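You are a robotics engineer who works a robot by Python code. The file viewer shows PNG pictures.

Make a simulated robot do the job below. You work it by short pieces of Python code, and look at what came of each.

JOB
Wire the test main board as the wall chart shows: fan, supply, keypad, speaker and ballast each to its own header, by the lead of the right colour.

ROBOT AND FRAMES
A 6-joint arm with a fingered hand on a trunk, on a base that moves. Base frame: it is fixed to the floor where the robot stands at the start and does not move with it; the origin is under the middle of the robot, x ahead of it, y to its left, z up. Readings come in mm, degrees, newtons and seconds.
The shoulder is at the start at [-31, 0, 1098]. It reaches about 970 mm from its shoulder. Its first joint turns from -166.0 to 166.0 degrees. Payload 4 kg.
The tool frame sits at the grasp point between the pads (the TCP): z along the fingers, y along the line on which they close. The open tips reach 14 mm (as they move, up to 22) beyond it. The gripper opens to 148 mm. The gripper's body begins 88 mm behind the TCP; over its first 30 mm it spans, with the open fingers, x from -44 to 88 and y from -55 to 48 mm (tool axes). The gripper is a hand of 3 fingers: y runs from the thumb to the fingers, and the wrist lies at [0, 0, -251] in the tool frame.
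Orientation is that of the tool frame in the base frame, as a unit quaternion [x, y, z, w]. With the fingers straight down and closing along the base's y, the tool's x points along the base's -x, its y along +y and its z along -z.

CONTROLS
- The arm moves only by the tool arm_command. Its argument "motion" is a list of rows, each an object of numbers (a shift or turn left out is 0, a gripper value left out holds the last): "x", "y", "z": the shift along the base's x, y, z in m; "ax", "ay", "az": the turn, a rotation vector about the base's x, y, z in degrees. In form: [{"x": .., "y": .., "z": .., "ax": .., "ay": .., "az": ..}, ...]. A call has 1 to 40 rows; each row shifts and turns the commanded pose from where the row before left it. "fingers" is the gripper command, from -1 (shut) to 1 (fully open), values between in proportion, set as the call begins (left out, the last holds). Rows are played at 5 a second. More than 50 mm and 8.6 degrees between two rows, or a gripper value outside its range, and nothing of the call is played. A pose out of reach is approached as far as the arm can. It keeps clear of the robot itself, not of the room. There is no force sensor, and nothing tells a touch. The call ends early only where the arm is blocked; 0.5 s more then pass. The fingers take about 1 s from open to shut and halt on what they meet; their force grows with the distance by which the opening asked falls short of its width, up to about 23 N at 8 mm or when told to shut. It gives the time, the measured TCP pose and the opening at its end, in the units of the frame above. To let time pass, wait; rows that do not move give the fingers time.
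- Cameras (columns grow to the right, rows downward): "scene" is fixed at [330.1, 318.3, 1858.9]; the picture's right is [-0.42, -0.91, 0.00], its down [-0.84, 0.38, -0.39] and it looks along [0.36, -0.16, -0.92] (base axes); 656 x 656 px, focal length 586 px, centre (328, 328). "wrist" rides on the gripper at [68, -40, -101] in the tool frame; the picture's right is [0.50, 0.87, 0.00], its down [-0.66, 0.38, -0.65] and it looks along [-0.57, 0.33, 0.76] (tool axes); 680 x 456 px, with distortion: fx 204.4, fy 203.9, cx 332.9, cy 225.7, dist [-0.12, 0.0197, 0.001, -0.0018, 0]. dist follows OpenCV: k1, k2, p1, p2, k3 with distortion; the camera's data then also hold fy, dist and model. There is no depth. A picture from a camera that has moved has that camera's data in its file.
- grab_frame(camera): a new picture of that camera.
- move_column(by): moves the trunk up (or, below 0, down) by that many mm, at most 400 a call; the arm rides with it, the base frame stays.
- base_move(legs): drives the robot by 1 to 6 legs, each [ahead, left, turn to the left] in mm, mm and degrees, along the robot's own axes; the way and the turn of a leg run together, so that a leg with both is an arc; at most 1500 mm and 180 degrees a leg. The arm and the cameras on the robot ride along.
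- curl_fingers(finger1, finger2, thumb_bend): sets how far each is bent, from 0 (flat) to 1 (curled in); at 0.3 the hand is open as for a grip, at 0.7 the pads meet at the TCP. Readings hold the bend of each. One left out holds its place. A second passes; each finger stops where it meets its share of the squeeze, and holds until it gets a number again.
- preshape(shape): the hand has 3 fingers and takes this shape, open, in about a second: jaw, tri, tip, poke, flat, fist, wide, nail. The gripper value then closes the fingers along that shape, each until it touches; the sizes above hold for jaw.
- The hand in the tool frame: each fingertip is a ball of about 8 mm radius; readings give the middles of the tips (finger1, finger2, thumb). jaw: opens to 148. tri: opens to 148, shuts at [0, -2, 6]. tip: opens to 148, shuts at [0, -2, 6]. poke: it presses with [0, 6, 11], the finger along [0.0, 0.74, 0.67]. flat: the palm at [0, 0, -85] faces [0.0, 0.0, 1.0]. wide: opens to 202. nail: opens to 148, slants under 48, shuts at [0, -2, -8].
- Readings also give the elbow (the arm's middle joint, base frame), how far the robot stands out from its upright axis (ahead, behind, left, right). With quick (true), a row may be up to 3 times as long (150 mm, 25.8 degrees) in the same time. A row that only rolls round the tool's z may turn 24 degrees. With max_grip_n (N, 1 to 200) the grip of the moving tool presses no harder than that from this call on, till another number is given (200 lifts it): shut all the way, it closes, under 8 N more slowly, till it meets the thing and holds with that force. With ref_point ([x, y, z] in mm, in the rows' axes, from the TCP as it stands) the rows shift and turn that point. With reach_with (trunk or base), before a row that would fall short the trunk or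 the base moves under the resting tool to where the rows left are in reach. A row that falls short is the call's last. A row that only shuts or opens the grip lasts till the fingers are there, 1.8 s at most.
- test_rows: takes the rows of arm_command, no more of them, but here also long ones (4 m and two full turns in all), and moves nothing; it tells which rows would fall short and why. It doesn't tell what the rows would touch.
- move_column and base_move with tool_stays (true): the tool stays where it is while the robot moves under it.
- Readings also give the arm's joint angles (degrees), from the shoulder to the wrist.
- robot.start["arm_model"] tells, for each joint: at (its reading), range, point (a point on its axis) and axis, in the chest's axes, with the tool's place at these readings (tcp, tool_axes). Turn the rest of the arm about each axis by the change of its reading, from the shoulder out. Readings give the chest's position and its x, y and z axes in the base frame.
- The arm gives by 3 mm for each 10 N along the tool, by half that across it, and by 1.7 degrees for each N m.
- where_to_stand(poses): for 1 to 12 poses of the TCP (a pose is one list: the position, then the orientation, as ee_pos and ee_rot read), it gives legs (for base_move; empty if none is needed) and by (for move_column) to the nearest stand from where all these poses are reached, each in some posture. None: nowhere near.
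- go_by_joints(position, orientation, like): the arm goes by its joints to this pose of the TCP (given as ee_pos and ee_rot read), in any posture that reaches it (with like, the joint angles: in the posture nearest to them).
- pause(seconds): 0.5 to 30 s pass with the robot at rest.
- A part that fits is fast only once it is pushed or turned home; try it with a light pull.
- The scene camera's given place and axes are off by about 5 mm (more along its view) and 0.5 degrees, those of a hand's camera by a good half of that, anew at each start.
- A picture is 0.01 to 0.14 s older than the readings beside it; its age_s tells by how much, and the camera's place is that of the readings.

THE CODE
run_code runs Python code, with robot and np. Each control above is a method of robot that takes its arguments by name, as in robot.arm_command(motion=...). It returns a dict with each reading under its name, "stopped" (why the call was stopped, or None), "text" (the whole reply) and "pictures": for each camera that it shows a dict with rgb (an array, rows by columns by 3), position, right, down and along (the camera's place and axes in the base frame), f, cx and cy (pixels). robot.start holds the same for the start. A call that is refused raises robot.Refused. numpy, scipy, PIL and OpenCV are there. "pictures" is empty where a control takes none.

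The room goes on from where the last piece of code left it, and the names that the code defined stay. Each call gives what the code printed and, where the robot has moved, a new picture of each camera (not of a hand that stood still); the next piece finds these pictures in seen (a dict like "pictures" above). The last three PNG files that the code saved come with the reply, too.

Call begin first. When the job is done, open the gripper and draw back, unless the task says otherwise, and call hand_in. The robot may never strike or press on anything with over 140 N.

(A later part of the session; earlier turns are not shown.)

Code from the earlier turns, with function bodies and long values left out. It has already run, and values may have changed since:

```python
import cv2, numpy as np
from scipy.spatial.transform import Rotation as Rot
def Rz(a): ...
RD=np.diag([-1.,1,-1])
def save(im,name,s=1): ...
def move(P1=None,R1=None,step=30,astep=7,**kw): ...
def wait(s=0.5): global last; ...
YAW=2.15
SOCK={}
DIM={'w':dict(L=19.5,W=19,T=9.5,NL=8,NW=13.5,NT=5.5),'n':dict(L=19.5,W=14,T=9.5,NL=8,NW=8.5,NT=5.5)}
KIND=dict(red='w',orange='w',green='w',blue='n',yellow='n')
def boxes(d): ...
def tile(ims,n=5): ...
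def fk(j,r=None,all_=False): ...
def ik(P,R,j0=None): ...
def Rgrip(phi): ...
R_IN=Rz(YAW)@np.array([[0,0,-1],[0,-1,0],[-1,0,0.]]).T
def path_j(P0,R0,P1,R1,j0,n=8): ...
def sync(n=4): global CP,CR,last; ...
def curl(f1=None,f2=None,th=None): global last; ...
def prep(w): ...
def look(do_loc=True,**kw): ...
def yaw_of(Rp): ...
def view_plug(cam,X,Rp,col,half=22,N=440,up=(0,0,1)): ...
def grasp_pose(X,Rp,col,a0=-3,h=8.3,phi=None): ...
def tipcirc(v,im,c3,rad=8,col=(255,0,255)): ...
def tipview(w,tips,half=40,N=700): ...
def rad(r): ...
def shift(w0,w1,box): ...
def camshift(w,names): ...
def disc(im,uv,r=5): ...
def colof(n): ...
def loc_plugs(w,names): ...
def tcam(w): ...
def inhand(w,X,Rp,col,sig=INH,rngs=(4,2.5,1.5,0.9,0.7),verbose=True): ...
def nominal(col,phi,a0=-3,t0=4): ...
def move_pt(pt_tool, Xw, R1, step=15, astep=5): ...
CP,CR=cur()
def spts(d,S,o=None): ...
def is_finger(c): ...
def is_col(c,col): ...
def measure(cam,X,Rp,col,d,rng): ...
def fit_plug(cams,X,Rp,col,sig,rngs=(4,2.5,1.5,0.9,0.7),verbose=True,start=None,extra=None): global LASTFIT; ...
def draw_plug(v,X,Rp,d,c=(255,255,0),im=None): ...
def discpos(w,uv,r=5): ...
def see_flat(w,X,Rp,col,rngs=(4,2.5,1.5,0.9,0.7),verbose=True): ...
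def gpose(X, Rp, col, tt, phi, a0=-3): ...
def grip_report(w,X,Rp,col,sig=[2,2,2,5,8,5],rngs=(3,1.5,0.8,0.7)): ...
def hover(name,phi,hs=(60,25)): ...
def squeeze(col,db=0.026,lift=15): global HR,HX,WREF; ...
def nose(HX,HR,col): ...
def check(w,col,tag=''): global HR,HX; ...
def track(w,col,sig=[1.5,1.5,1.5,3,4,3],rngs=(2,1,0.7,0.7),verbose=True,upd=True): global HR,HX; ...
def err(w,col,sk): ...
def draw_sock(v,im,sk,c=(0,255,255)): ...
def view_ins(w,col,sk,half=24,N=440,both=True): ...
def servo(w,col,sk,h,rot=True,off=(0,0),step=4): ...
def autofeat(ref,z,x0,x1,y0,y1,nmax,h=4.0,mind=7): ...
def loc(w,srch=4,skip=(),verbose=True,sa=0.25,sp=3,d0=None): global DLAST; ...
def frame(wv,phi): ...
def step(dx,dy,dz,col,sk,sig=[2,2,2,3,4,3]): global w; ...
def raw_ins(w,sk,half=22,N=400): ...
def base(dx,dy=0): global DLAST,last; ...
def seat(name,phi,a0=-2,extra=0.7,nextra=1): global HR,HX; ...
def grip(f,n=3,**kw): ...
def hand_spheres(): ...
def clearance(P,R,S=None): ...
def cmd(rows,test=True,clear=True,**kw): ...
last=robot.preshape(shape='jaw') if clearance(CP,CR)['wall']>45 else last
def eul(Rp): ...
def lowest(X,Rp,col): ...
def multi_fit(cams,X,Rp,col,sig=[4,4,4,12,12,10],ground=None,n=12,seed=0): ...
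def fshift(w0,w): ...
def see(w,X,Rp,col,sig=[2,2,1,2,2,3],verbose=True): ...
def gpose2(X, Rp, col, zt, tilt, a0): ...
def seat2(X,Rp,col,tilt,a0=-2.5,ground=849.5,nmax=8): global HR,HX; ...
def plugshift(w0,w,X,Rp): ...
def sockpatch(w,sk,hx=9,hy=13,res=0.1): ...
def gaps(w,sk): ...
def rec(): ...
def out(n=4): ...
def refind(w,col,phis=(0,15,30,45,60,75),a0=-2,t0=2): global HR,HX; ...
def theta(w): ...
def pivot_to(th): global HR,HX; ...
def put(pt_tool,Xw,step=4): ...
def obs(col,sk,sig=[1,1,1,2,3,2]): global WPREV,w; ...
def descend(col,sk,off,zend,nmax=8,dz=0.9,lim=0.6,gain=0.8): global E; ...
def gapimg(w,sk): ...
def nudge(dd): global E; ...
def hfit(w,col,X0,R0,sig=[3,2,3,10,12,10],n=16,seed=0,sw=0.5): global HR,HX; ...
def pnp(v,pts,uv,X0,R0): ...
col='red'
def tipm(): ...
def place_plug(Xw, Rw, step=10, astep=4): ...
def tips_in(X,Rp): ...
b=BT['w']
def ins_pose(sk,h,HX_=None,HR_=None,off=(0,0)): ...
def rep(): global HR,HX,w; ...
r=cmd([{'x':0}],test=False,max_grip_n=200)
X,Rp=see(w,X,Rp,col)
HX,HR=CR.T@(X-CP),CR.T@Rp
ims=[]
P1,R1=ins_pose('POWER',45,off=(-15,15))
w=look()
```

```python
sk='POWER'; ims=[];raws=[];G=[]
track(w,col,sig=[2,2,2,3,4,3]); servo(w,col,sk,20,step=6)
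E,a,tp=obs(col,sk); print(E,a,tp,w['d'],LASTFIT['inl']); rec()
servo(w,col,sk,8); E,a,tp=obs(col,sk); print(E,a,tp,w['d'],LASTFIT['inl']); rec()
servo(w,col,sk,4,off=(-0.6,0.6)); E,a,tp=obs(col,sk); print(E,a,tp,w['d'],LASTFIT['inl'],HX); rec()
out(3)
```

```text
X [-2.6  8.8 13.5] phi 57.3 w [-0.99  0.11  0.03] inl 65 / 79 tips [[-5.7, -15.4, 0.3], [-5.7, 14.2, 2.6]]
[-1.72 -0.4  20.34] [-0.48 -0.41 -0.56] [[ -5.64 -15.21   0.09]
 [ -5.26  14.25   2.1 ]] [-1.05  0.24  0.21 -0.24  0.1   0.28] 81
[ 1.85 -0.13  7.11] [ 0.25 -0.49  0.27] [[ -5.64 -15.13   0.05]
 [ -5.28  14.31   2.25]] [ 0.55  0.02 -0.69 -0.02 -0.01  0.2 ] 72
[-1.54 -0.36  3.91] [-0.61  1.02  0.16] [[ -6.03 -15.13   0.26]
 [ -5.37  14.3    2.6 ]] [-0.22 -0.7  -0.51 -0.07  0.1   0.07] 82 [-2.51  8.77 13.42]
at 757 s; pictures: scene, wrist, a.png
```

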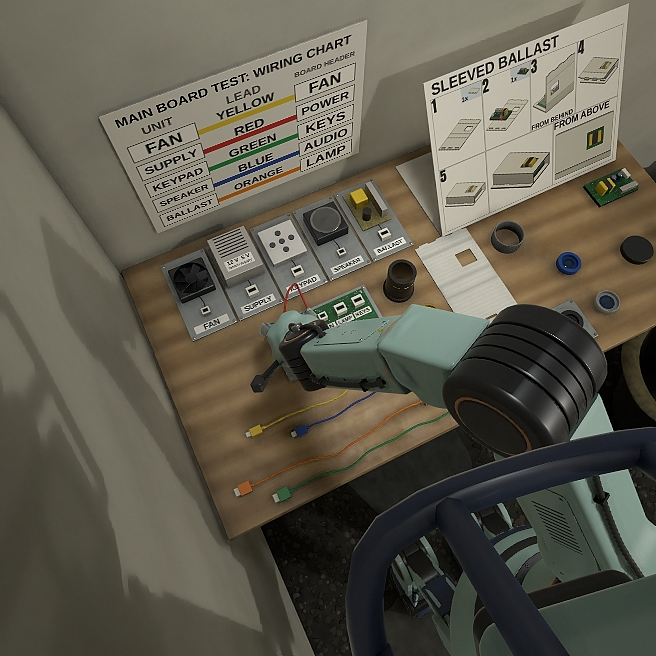

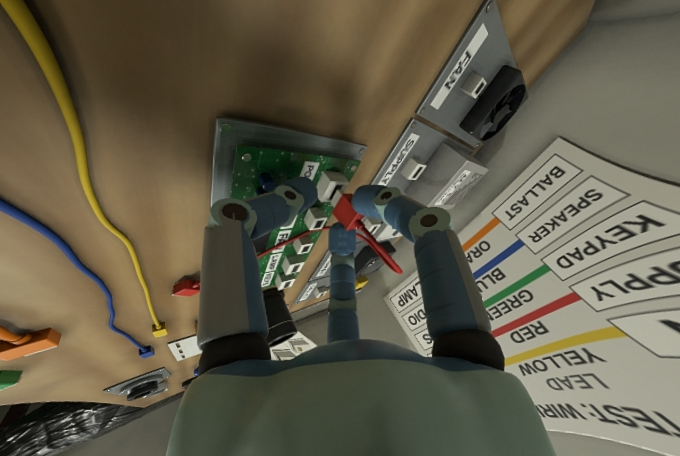

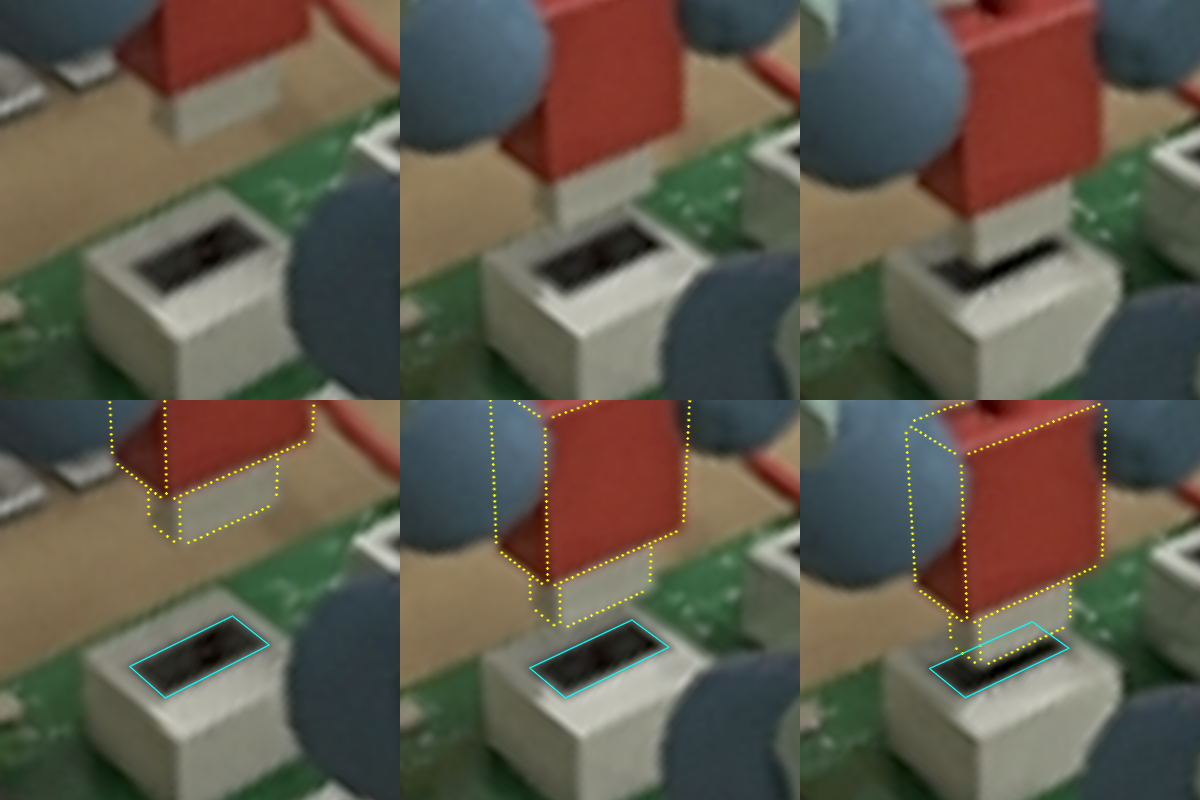

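```python
ims=[];raws=[];G=[]
nudge([0.3,1.2,0])
descend(col,sk,(-1.0,1.0),-3,nmax=7,dz=0.9,lim=0.7,gain=0.6)
out(4)
```

```text
[0.3, 1.2, 0] nose [-0.58  1.4   3.76] tilt [-0.8  1.4  0.1] back -0.01 tips [[-6.2, -15.2, 0.5], [-5.4, 14.2, 2.8]] d [ 0.4 -0.  -0.5]
nose [-0.5   1.27  3.64] tilt [-0.8  1.4  0.1] back -0.01 tips [[-6.3, -15.3, 0.6], [-5.5, 14.2, 2.9]] d [0.6 0.2 0.3] {'frontL': (4.47, -1.22), 'frontR': (4.33, -1.33), 'left': (2.85, 5.6)}
nose [-0.73  1.42  2.27] tilt [-0.7  0.3 -0.3] back 0.14 tips [[-6.1, -15.3, 0.5], [-5.4, 14.2, 2.6]] d [ 0.4  0.5 -0.3] {'frontL': (2.92, -2.43), 'frontR': (2.83, -2.47), 'left': (1.86, 6.88)}
nose [-0.8   1.75  1.43] tilt [-0.2 -0.1 -0.2] back 0.13 tips [[-5.8, -15.2, 0.2], [-5.4, 14.2, 2.4]] d [ 0.6  0.8 -0.4] {'frontL': (1.75, -2.76), 'frontR': (1.71, -2.63), 'left': (1.22, 7.59)}
nose [-1.28  0.98  0.49] tilt [-0.1 -0.2 -0.1] back 0.14 tips [[-5.7, -15.2, 0.1], [-5.3, 14.3, 2.3]] d [ 0.2  0.4 -0.6] {'frontL': (0.42, -2.98), 'frontR': (0.93, -2.24), 'left': (2.16, 6.65)}
nose [-1.32  1.    0.53] tilt [-0.1 -0.1 -0.1] back 0.15 tips [[-5.7, -15.2, 0.1], [-5.3, 14.3, 2.3]] d [0.2 0.4 0.4] {'frontL': (0.46, -2.89), 'frontR': (0.96, -2.28), 'left': (2.1, 6.67)}
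nose [-1.46  1.12  0.48] tilt [0.2 0.4 0.3] back 0.64 tips [[-5.2, -15.2, 0.2], [-4.9, 14.3, 2.6]] d [0.1 0.4 0.8] {'frontL': (0.43, -2.39), 'frontR': (0.92, -2.05), 'left': (2.35, 6.79)}
nose [ 0.    1.47 -0.13] tilt [ 0.1 -2.   0.8] back 1.55 tips [[-5.2, -15.2, -1.6], [-4.6, 14.7, 1.5]] d [0.3 1.1 0.5] {'frontL': (1.53, -2.17), 'frontR': (1.85, -2.38), 'left': (0.83, 8.08)}
at 764 s; pictures: scene, wrist, a.png
```

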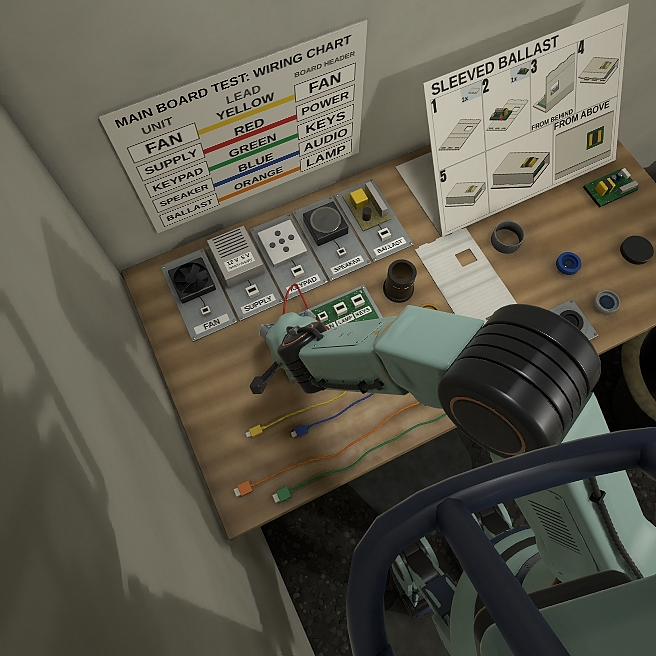

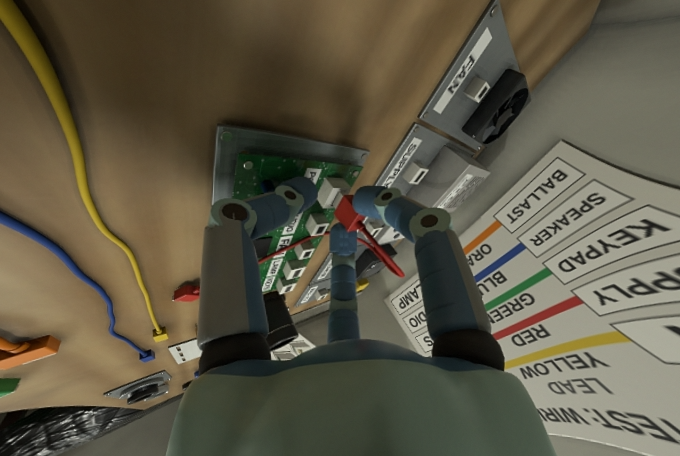

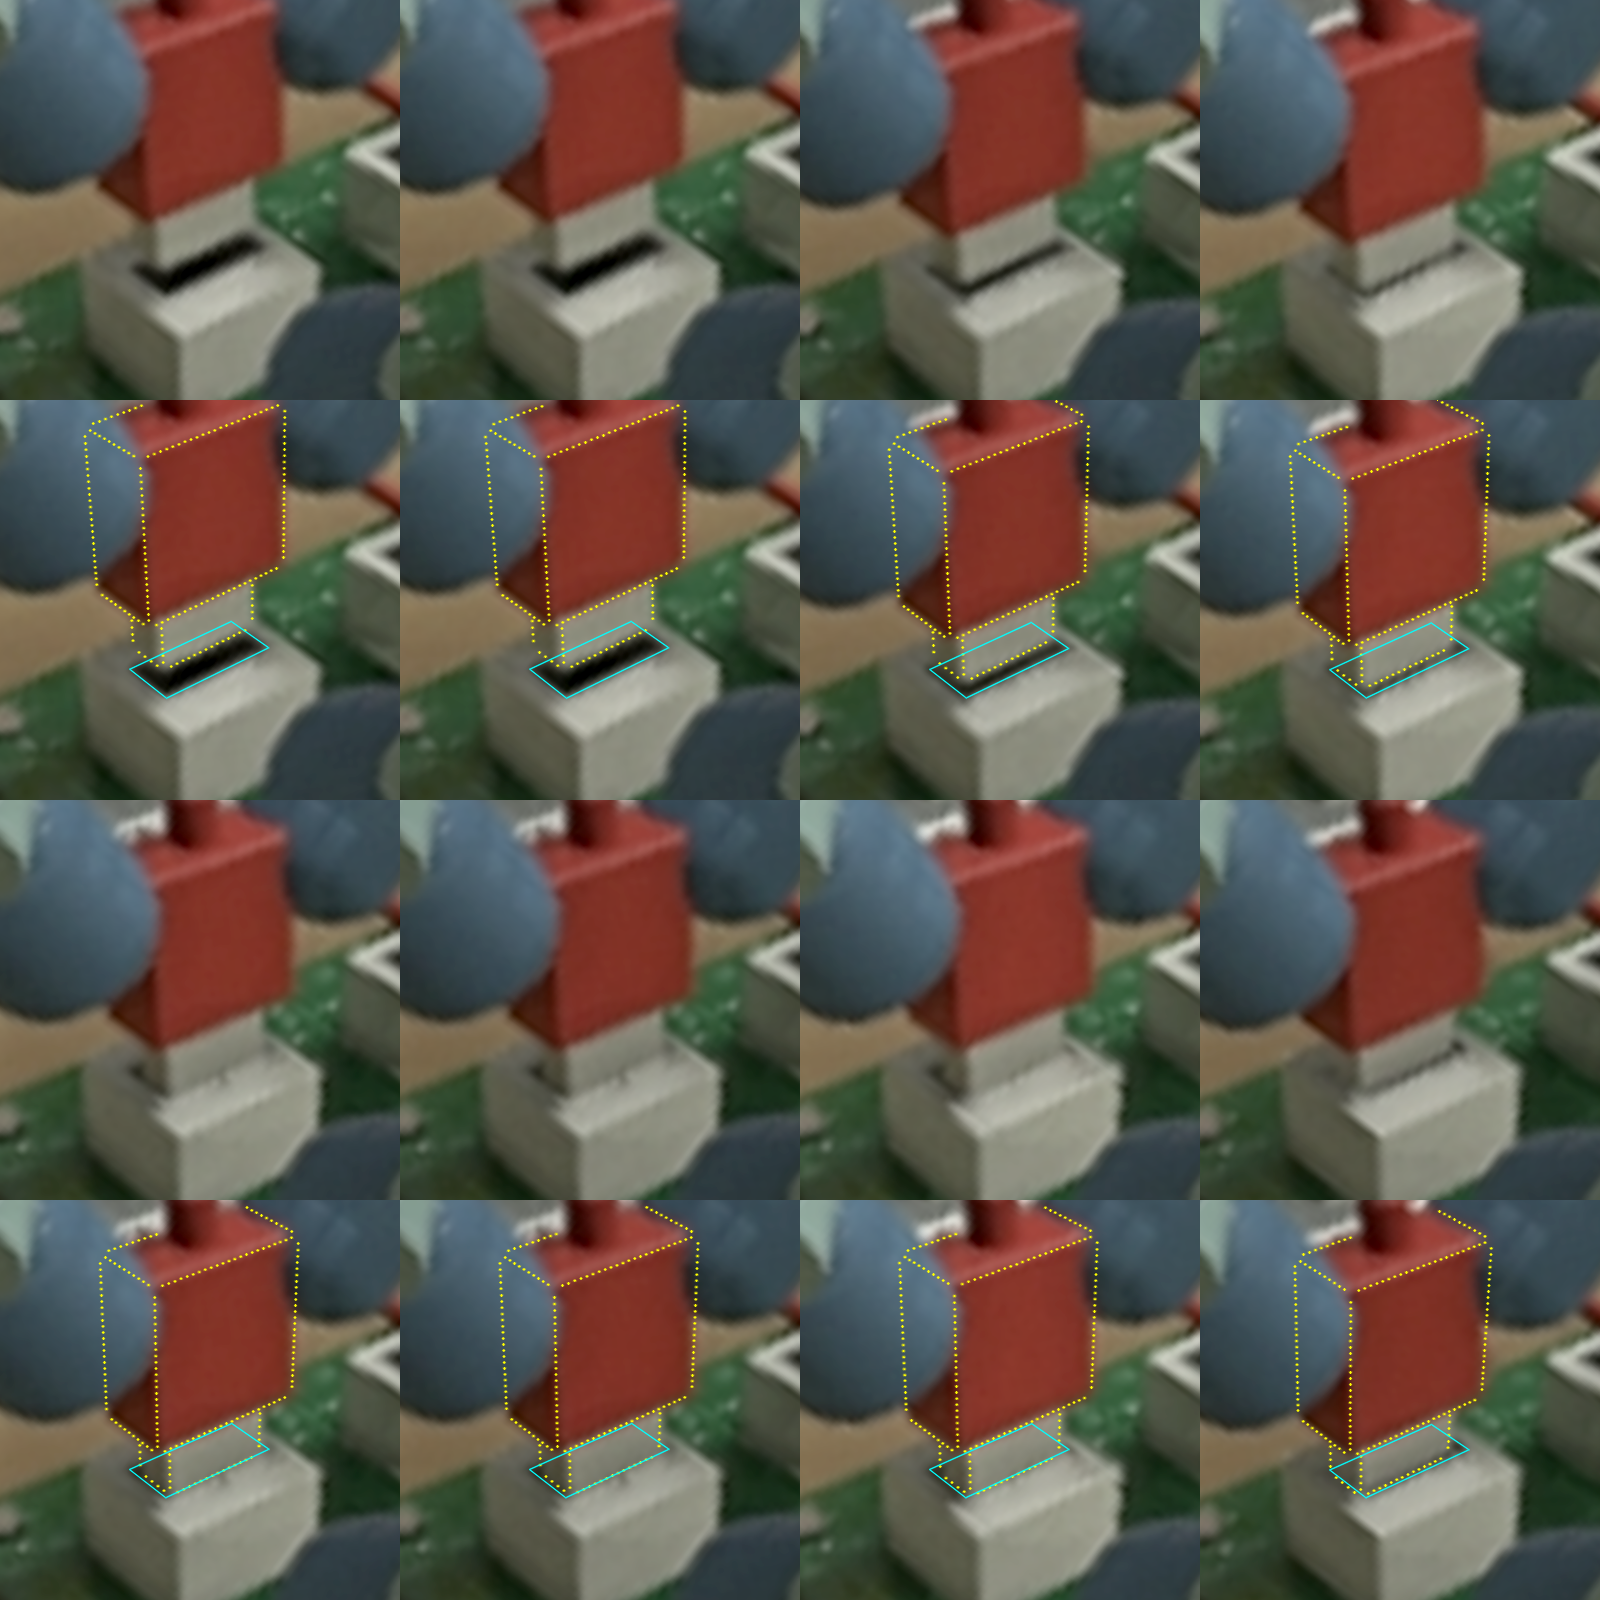

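```python
ims=[];raws=[];G=[]
for i in range(4):
    nudge([0,-0.6,0])
    if E[2]<-1: break
out(4)
```

```text
[0, -0.6, 0] nose [ 0.11  1.17 -0.33] tilt [ 1.1 -3.4  1. ] back 0.01 tips [[-5.0, -15.2, -1.5], [-4.8, 14.8, 1.7]] d [-0.3  1.   0.3]
[0, -0.6, 0] nose [ 0.1   1.27 -0.28] tilt [ 1.4 -3.5  1. ] back -0.01 tips [[-4.8, -15.2, -1.6], [-4.9, 14.8, 1.6]] d [-0.3  1.6  0.3]
[0, -0.6, 0] nose [ 0.21  1.18 -0.44] tilt [ 1.8 -2.   0.8] back -0.11 tips [[-4.8, -15.2, -1.6], [-5.0, 14.8, 1.5]] d [0.4 2.  0.2]
[0, -0.6, 0] nose [ 0.2   0.66 -0.71] tilt [ 3.3 -3.7  0. ] back -0.02 tips [[-4.6, -15.1, -0.1], [-5.4, 14.9, 1.7]] d [-0.6  1.3 -0.2]
at 768 s; pictures: scene, wrist, a.png
```

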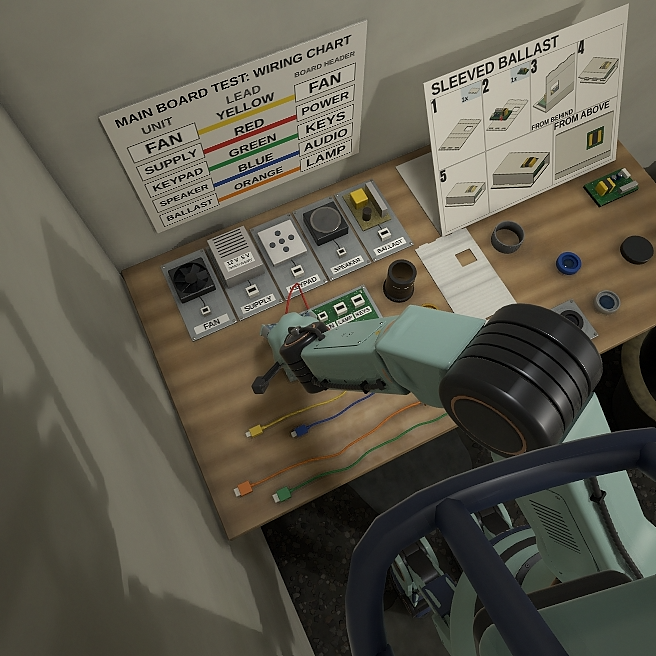

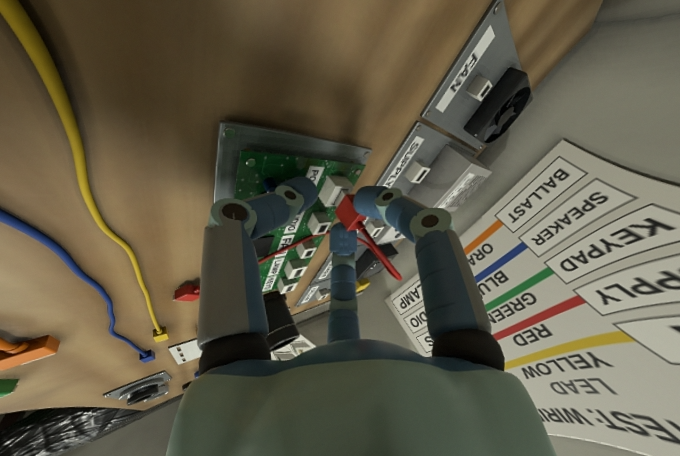

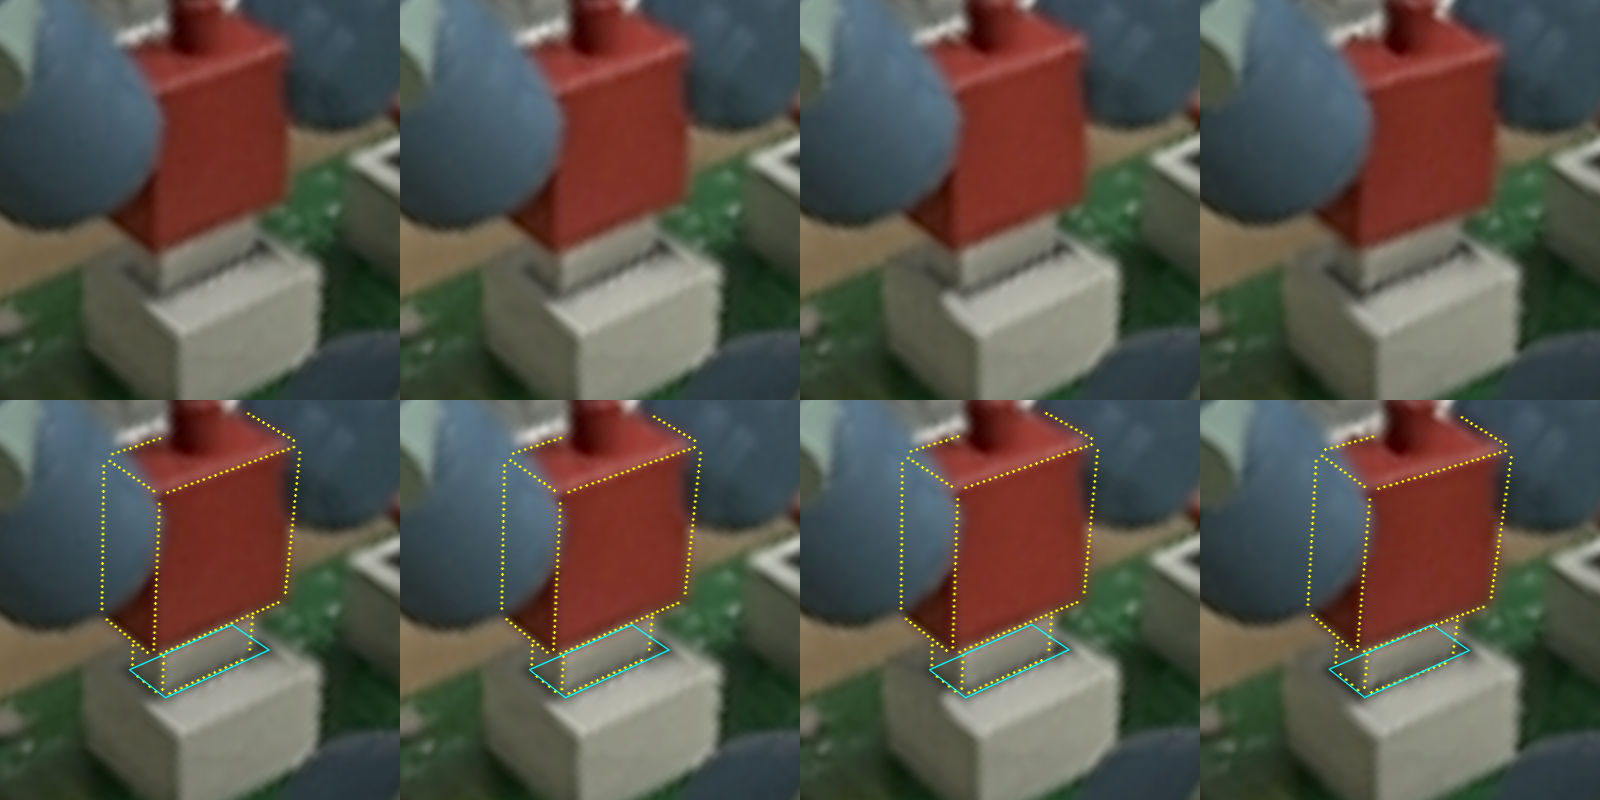

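```python
ims=[];raws=[];G=[]
tot=0
for i in range(4):
    tot+=nudge([0.2,0.2,-1.0])
    if tot>1.5: break
out(4)
```

```text
[0.2, 0.2, -1.0] nose [ 0.67  0.01 -1.4 ] tilt [ 4.6 -1.6 -0.8] back 0.22 tips [[-4.6, -14.5, 0.6], [-5.7, 14.6, 2.0]] d [-0.   0.3  0.1]
[0.2, 0.2, -1.0] nose [ 0.7   0.08 -1.57] tilt [ 4.3 -0.2 -0.4] back 0.23 tips [[-5.4, -14.9, 0.6], [-5.4, 14.5, 2.1]] d [0.3 0.4 0.8]
[0.2, 0.2, -1.0] nose [ 0.68  0.36 -2.1 ] tilt [ 3.9 -0.6  0.5] back 0.38 tips [[-5.2, -14.9, 0.6], [-5.1, 14.5, 2.6]] d [-0.3  0.5  1. ]
[0.2, 0.2, -1.0] nose [ 0.69  0.38 -2.46] tilt [3.9 0.1 0.9] back 0.31 tips [[-4.9, -14.9, 0.6], [-4.8, 14.4, 2.8]] d [-0.3  0.4  1.4]
at 772 s; pictures: scene, wrist, a.png
```

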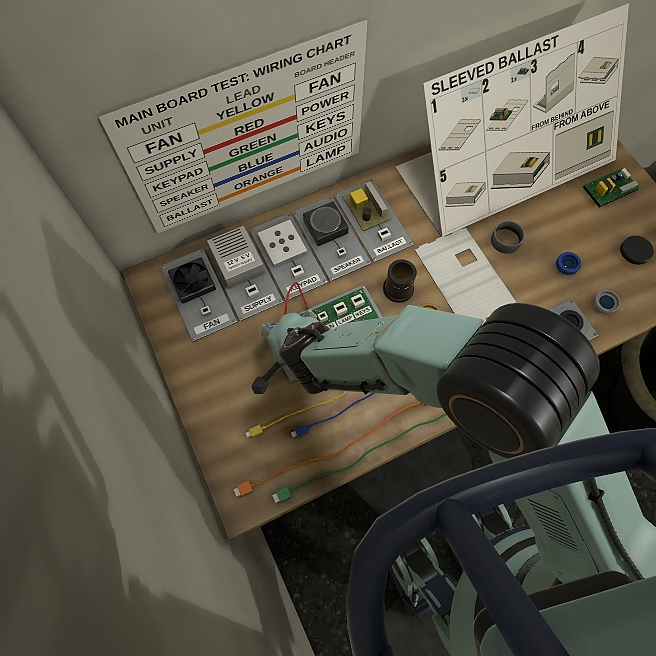

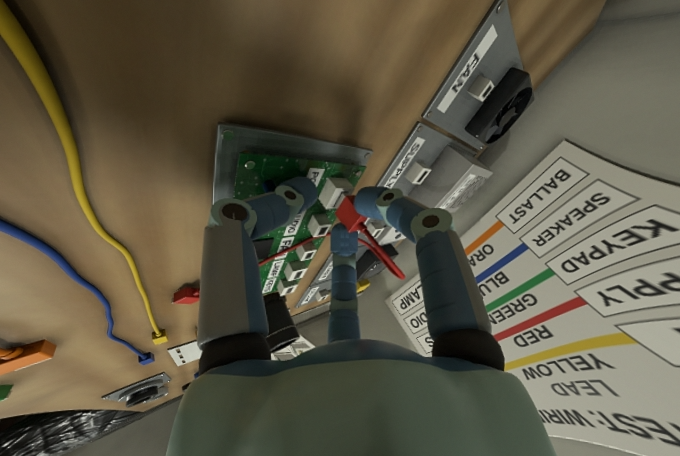

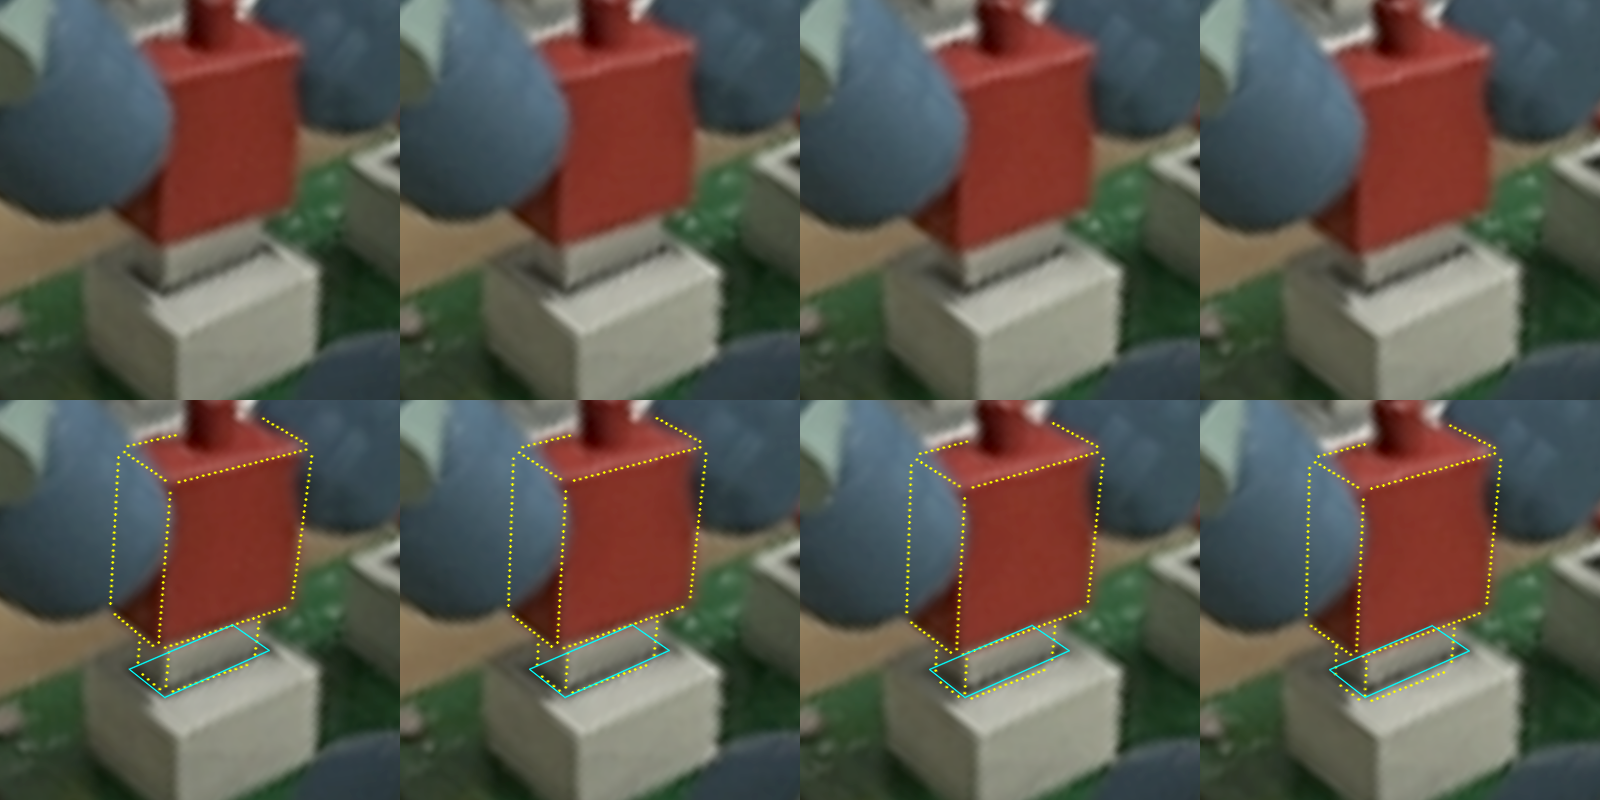

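```python
ims=[];raws=[];G=[]
nudge([0,0.8,0]); nudge([0,0.7,0]); nudge([0,0,-1]); nudge([0,0,-1])
out(4)
```

```text
off by [ 0.9 -2.8  3.2 -0.1 -0.2 -0.1]
[0, 0.8, 0] nose [ 0.6   0.39 -2.52] tilt [ 3.8 -0.4  0.9] back 0.19 tips [[-4.8, -15.0, 0.5], [-4.6, 14.4, 2.7]] d [-0.4 -0.3  1.2]
off by [ 0.8 -3.4  3.  -0.1 -0.2 -0.1]
[0, 0.7, 0] nose [ 0.57  0.44 -2.49] tilt [ 3.8 -0.3  0.9] back -0.01 tips [[-4.8, -14.9, 0.5], [-4.6, 14.4, 2.7]] d [-0.4 -1.   1.2]
[0, 0, -1] nose [ 0.41  0.85 -2.87] tilt [3.3 1.6 1.6] back 0.43 tips [[-4.2, -14.8, -0.0], [-4.7, 13.9, 1.5]] d [ 0.5 -0.4  1.2]
[0, 0, -1] nose [-0.13  1.06 -2.66] tilt [ 3.1 -0.7  1.6] back 0.75 tips [[-3.5, -14.6, -0.2], [-3.8, 14.1, 1.4]] d [-0.7 -0.3  1.6]
at 775 s; pictures: scene, wrist, a.png
```

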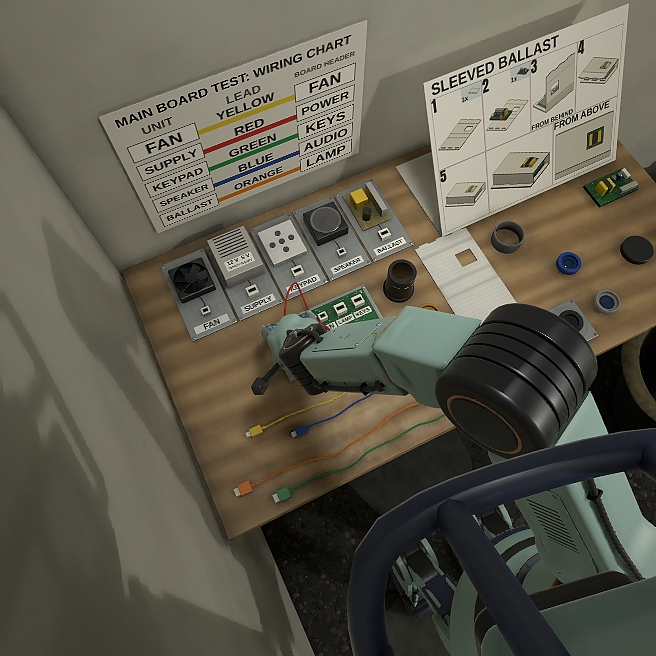

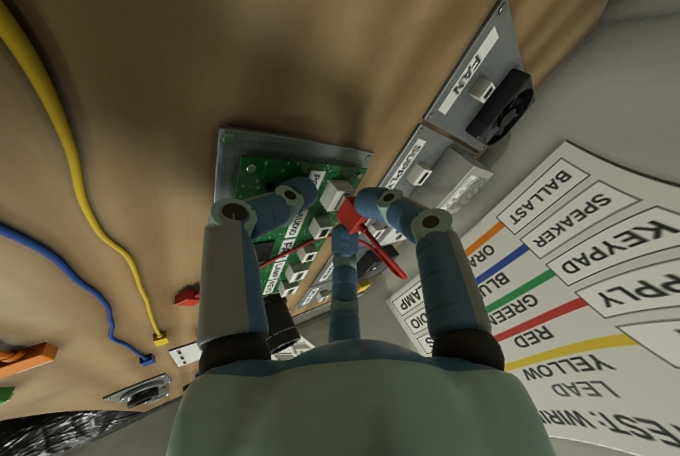

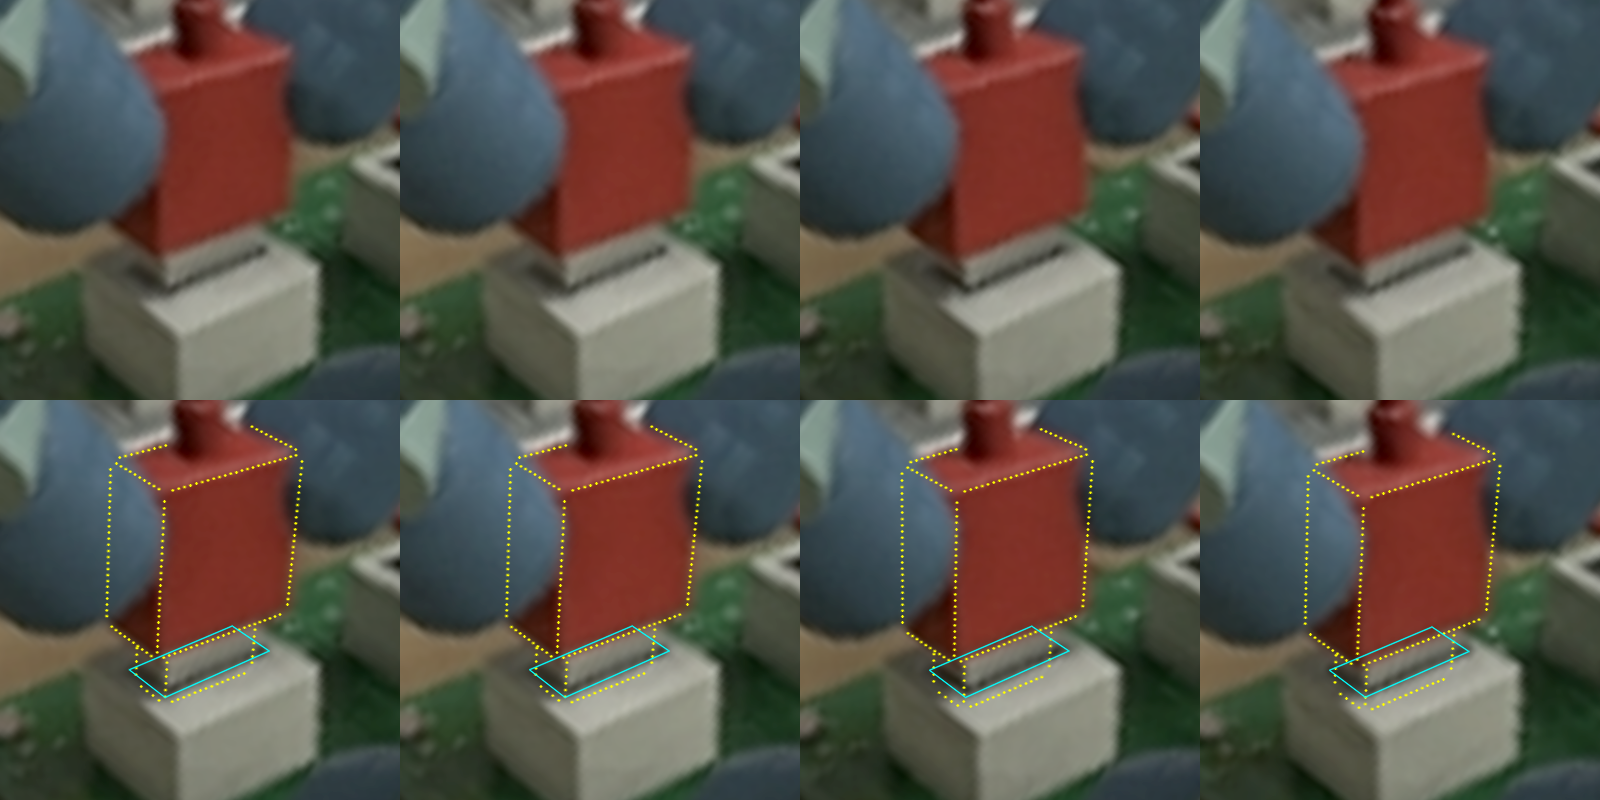

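```python
ims=[];raws=[];G=[]
for i in range(4): nudge([0,0.1,-1])
out(4); print(last['bend'],last['fingertips'],HX)
```

```text
[0, 0.1, -1] nose [-0.    1.21 -3.92] tilt [ 3.2 -0.1  2.1] back -0.01 tips [[-3.4, -14.7, -0.4], [-3.9, 14.1, 1.5]] d [-0.3 -0.2  1.3]
[0, 0.1, -1] nose [-1.46  1.57 -5.79] tilt [3.5 2.2 2. ] back -0.68 tips [[-3.9, -14.3, -0.4], [-4.4, 14.4, 1.4]] d [-0.9 -0.5  0.9]
[0, 0.1, -1] nose [-1.32  1.43 -6.12] tilt [2.3 1.8 2. ] back 0.18 tips [[-4.1, -14.4, -0.4], [-4.1, 14.3, 1.4]] d [-0.9 -0.2  1.5]
Traceback (most recent call last):
  File "code113", line 2, in <module>
    for i in range(4): nudge([0,0.1,-1])
                       ~~~~~^^^^^^^^^^^^
  File "code80", line 11, in nudge
    move(CP+Rz(YAW)@np.array(dd,float)); wait(); E,a,tp=obs(col,sk); rec(); G.append(gapimg(w,sk))
                                                        ~~~^^^^^^^^
  File "code79", line 6, in obs
    if LASTFIT['inl']<40: raise RuntimeError('plug lost by tracker %d'%LASTFIT['inl'])
                          ^^^^^^^^^^^^^^^^^^^^^^^^^^^^^^^^^^^^^^^^^^^^^^^^^^^^^^^^^^^^
RuntimeError: plug lost by tracker 21
at 779 s; pictures: scene, wrist
```

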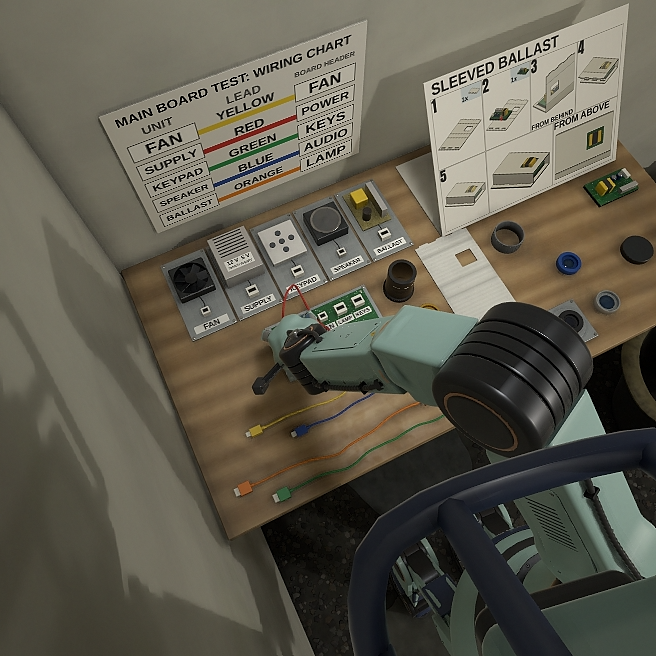

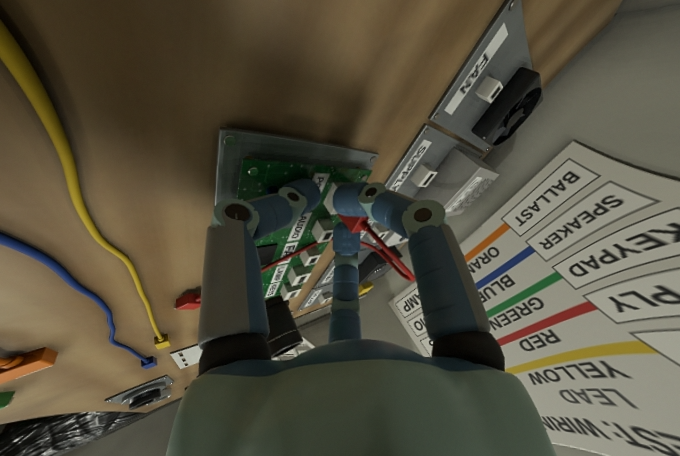

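```python
print(last['bend'],last['fingertips']); ims=[raw_ins(w,sk)]
curl(0.6,0.6,0.6); wait(); w=look(); ims.append(raw_ins(w,sk))
move(CP+[0,0,14],step=5); wait(); w=look(); ims.append(raw_ins(w,sk))
def seated_pose(sk,col,dz=0): return SOCK[sk]+[0,0,DIM[KIND[col]]['L']/2+dz],R_IN
X,Rp=multi_fit(w['cam'],*seated_pose(sk,col,1),col,sig=[2,0.4,0.4,3,3,3],n=6)
print(Rz(-YAW)@(X-SOCK[sk]),Rot.from_matrix(Rp@R_IN.T).as_rotvec(degrees=True))
save(tile(ims,3),'a.png'); save(view_plug(w['cam'],X,Rp,col),'b.png')
```

```text
[0.7, 0.64, 0.6] [[12.1, -2.4, 3.0], [-13.8, 14.0, 6.5], [0.0, -25.4, 5.0]]
loc [-0.58 -0.36  1.06  0.05  0.25  0.  ] inl 29 / 31 med 0.19
loc [-0.34 -0.56 -0.97 -0.08  0.11  0.06] inl 22 / 23 med 0.10
multi [728.  224.5 889. ] [-131.7   87.1   45.8] (103, 133) lowest 871.0
[ 0.98  1.18 13.33] [-2.2   1.97  0.34]
at 782 s; pictures: scene, wrist, a.png, b.png
```

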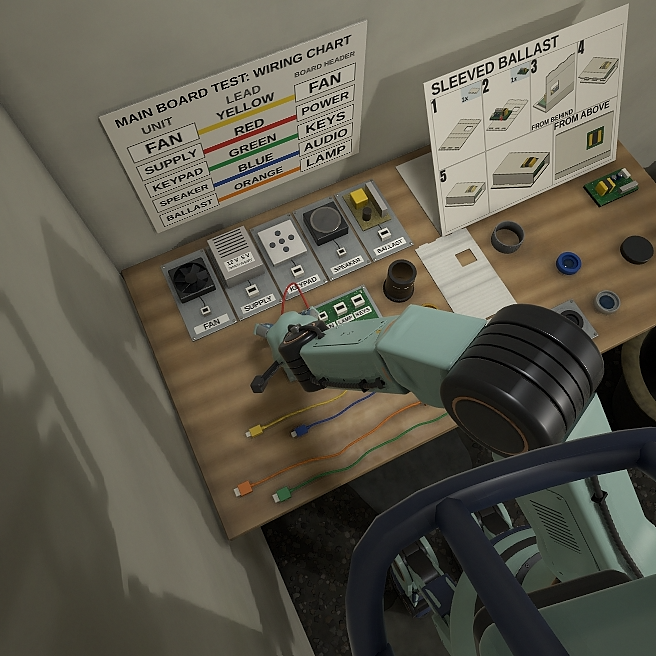

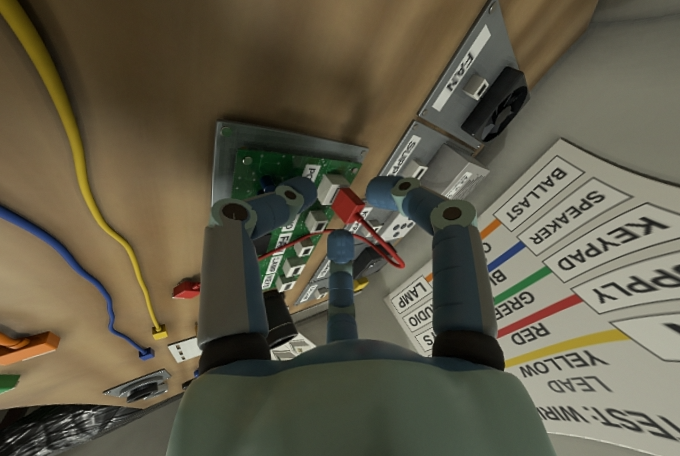

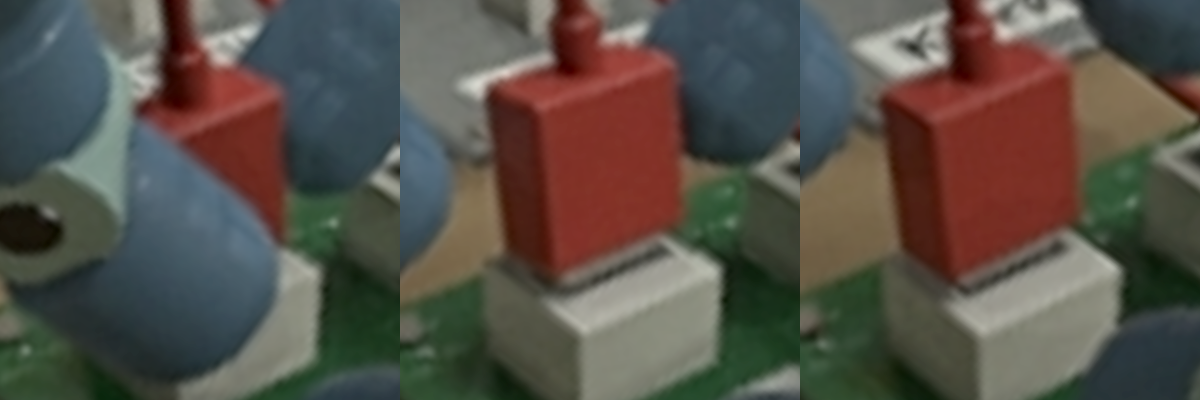

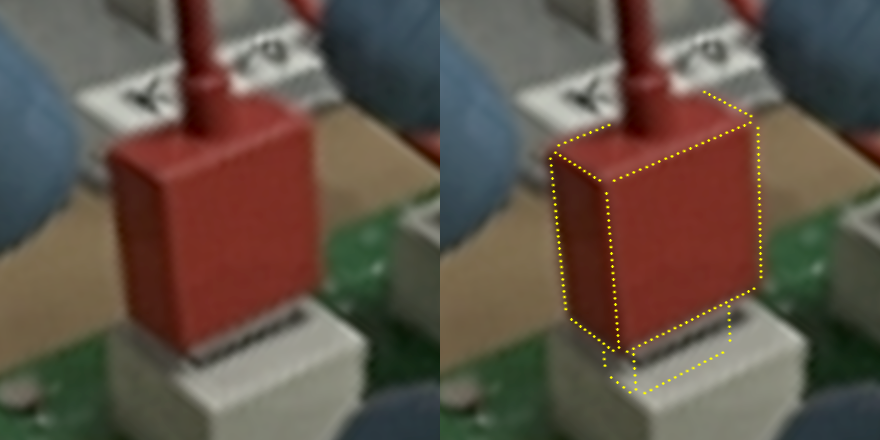

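```python
def sockfit(w,sk,col,X,Rp,sig=[2,0.5,0.5,3,3,3],rngs=(2.5,1.5,1,0.7)):
    # plug standing in the socket: nose kept in the mouth
    Ln=DIM[KIND[col]]['L']/2
    def ex(X,R):
        s=(X[2]-SOCK[sk][2]+2)/(-R[2,0]); p=X+R[:,0]*s; return (p-SOCK[sk])[:2]/0.3
    X,Rp=fit_plug(w['cam'],X,Rp,col,sig,rngs,verbose=False,extra=ex)
    return X,Rp,X[2]-SOCK[sk][2]-Ln,Rot.from_matrix(Rp@R_IN.T).as_rotvec(degrees=True)
X,Rp,gap,a=sockfit(w,sk,col,X,Rp,sig=[2,2,2,3,3,3]); print(X,gap,a)
PT=np.array([0,6.8,6.])
top=X-Rp[:,0]*10
put(PT,top+[-1,0,10.0]); w=look(); ims=[raw_ins(w,sk,30)]
put(PT,top+[-1,0,10.0]); curl(0.665,0.665,0.6); wait(); w=look(); ims.append(raw_ins(w,sk,30)); print(last['fingertips'],w['TP']+w['TR']@tipm()-top)
save(tile(ims,2),'a.png')
```

```text
[728.12 224.49 888.91] 3.262739536318872 [-3.    2.87  1.02]
loc [ 0.61 -0.53 -0.1  -0.05  0.12  0.06] inl 22 / 24 med 0.15
loc [ 0.6  -0.06 -0.28 -0.06  0.11  0.07] inl 23 / 25 med 0.13
[[13.3, 8.4, 5.1], [-15.0, 8.7, 5.8], [-1.0, -26.7, 5.9]] [ 0.13 -0.52 11.18]
at 786 s; pictures: scene, wrist, a.png
```

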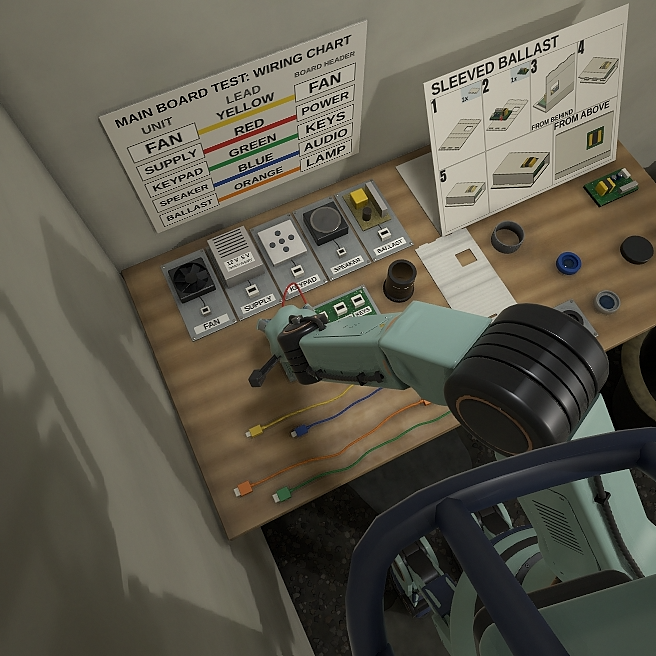

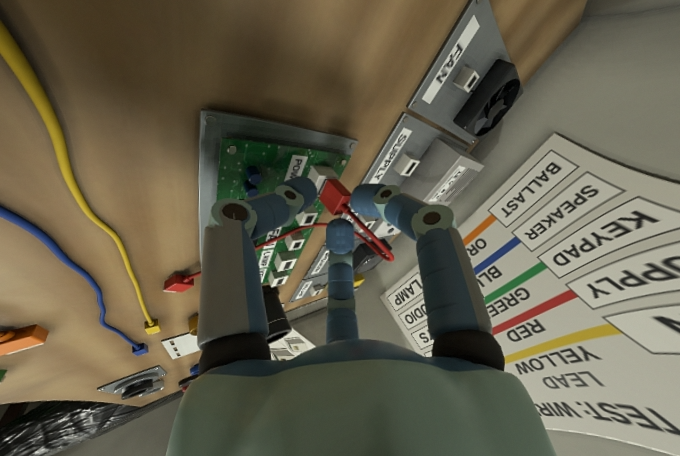

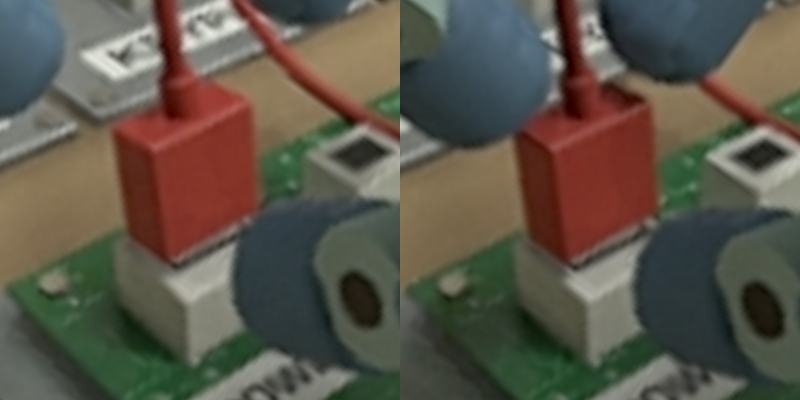

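```python
curl(0.688,0.688,0.6); wait(); w=look(); ims=[raw_ins(w,sk,30)]; print(last['bend'],last['fingertips'],w['TP']+w['TR']@tipm()-top)
def press(n,dz=1.5,dx=0):
    global w,X,Rp
    for i in range(n):
        move(CP+[dx,0,-dz]); wait(); w=look(verbose=False,skip=('s'+sk,)); X,Rp,gap,a=sockfit(w,sk,col,X,Rp,sig=[2,1,1,2,2,2]); ims.append(raw_ins(w,sk,30))
        print('gap %.2f'%gap,'tilt',a.round(1),'inl',LASTFIT['inl'],'d',w['d'][:3].round(1),'cmd tip over top',(CP+CR@PT-(X-Rp[:,0]*10)).round(1))
press(7)
save(tile(ims,4),'a.png')
```

```text
loc [ 0.47 -0.15  0.1  -0.08  0.11  0.04] inl 23 / 26 med 0.17
[0.68, 0.67, 0.6] [[9.8, 6.5, 5.5], [-10.4, 6.1, 6.4], [-1.0, -26.7, 5.9]] [-1.61  0.11  9.97]
gap 3.27 tilt [-4.7  3.5  1.9] inl 84 d [-0.7 -0.4  0.5] cmd tip over top [-1.8 -0.2  8.6]
gap 2.66 tilt [-7.3  5.4  3.3] inl 84 d [0.  0.2 1.1] cmd tip over top [-2.6 -1.4  7.8]
gap 2.04 tilt [-10.    6.6   3.5] inl 82 d [ 0.7 -0.3  1.5] cmd tip over top [-3.  -2.5  7. ]
gap 0.40 tilt [-6.3  2.4  3.2] inl 91 d [-0.5 -0.3  1.3] cmd tip over top [-1.  -0.4  7. ]
off by [-0.5 -0.9  4.  -0.1  0.  -0.1]
gap 0.37 tilt [-5.   1.1  3.3] inl 84 d [-0.3 -0.2  2.4] cmd tip over top [-0.5  0.1  5.5]
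off by [ 0.3 -1.5  4.3 -0.1  0.  -0.1]
gap 0.41 tilt [-4.5  0.5  3.4] inl 84 d [-0.   0.3  3.6] cmd tip over top [-0.2  0.3  4. ]
off by [ 0.5 -1.3  5.3 -0.2 -0.3 -0.2]
gap 0.40 tilt [-4.3  1.   3.4] inl 96 d [0.2 0.4 4.6] cmd tip over top [-0.4  0.4  2.5]
at 799 s; pictures: scene, wrist, a.png
```

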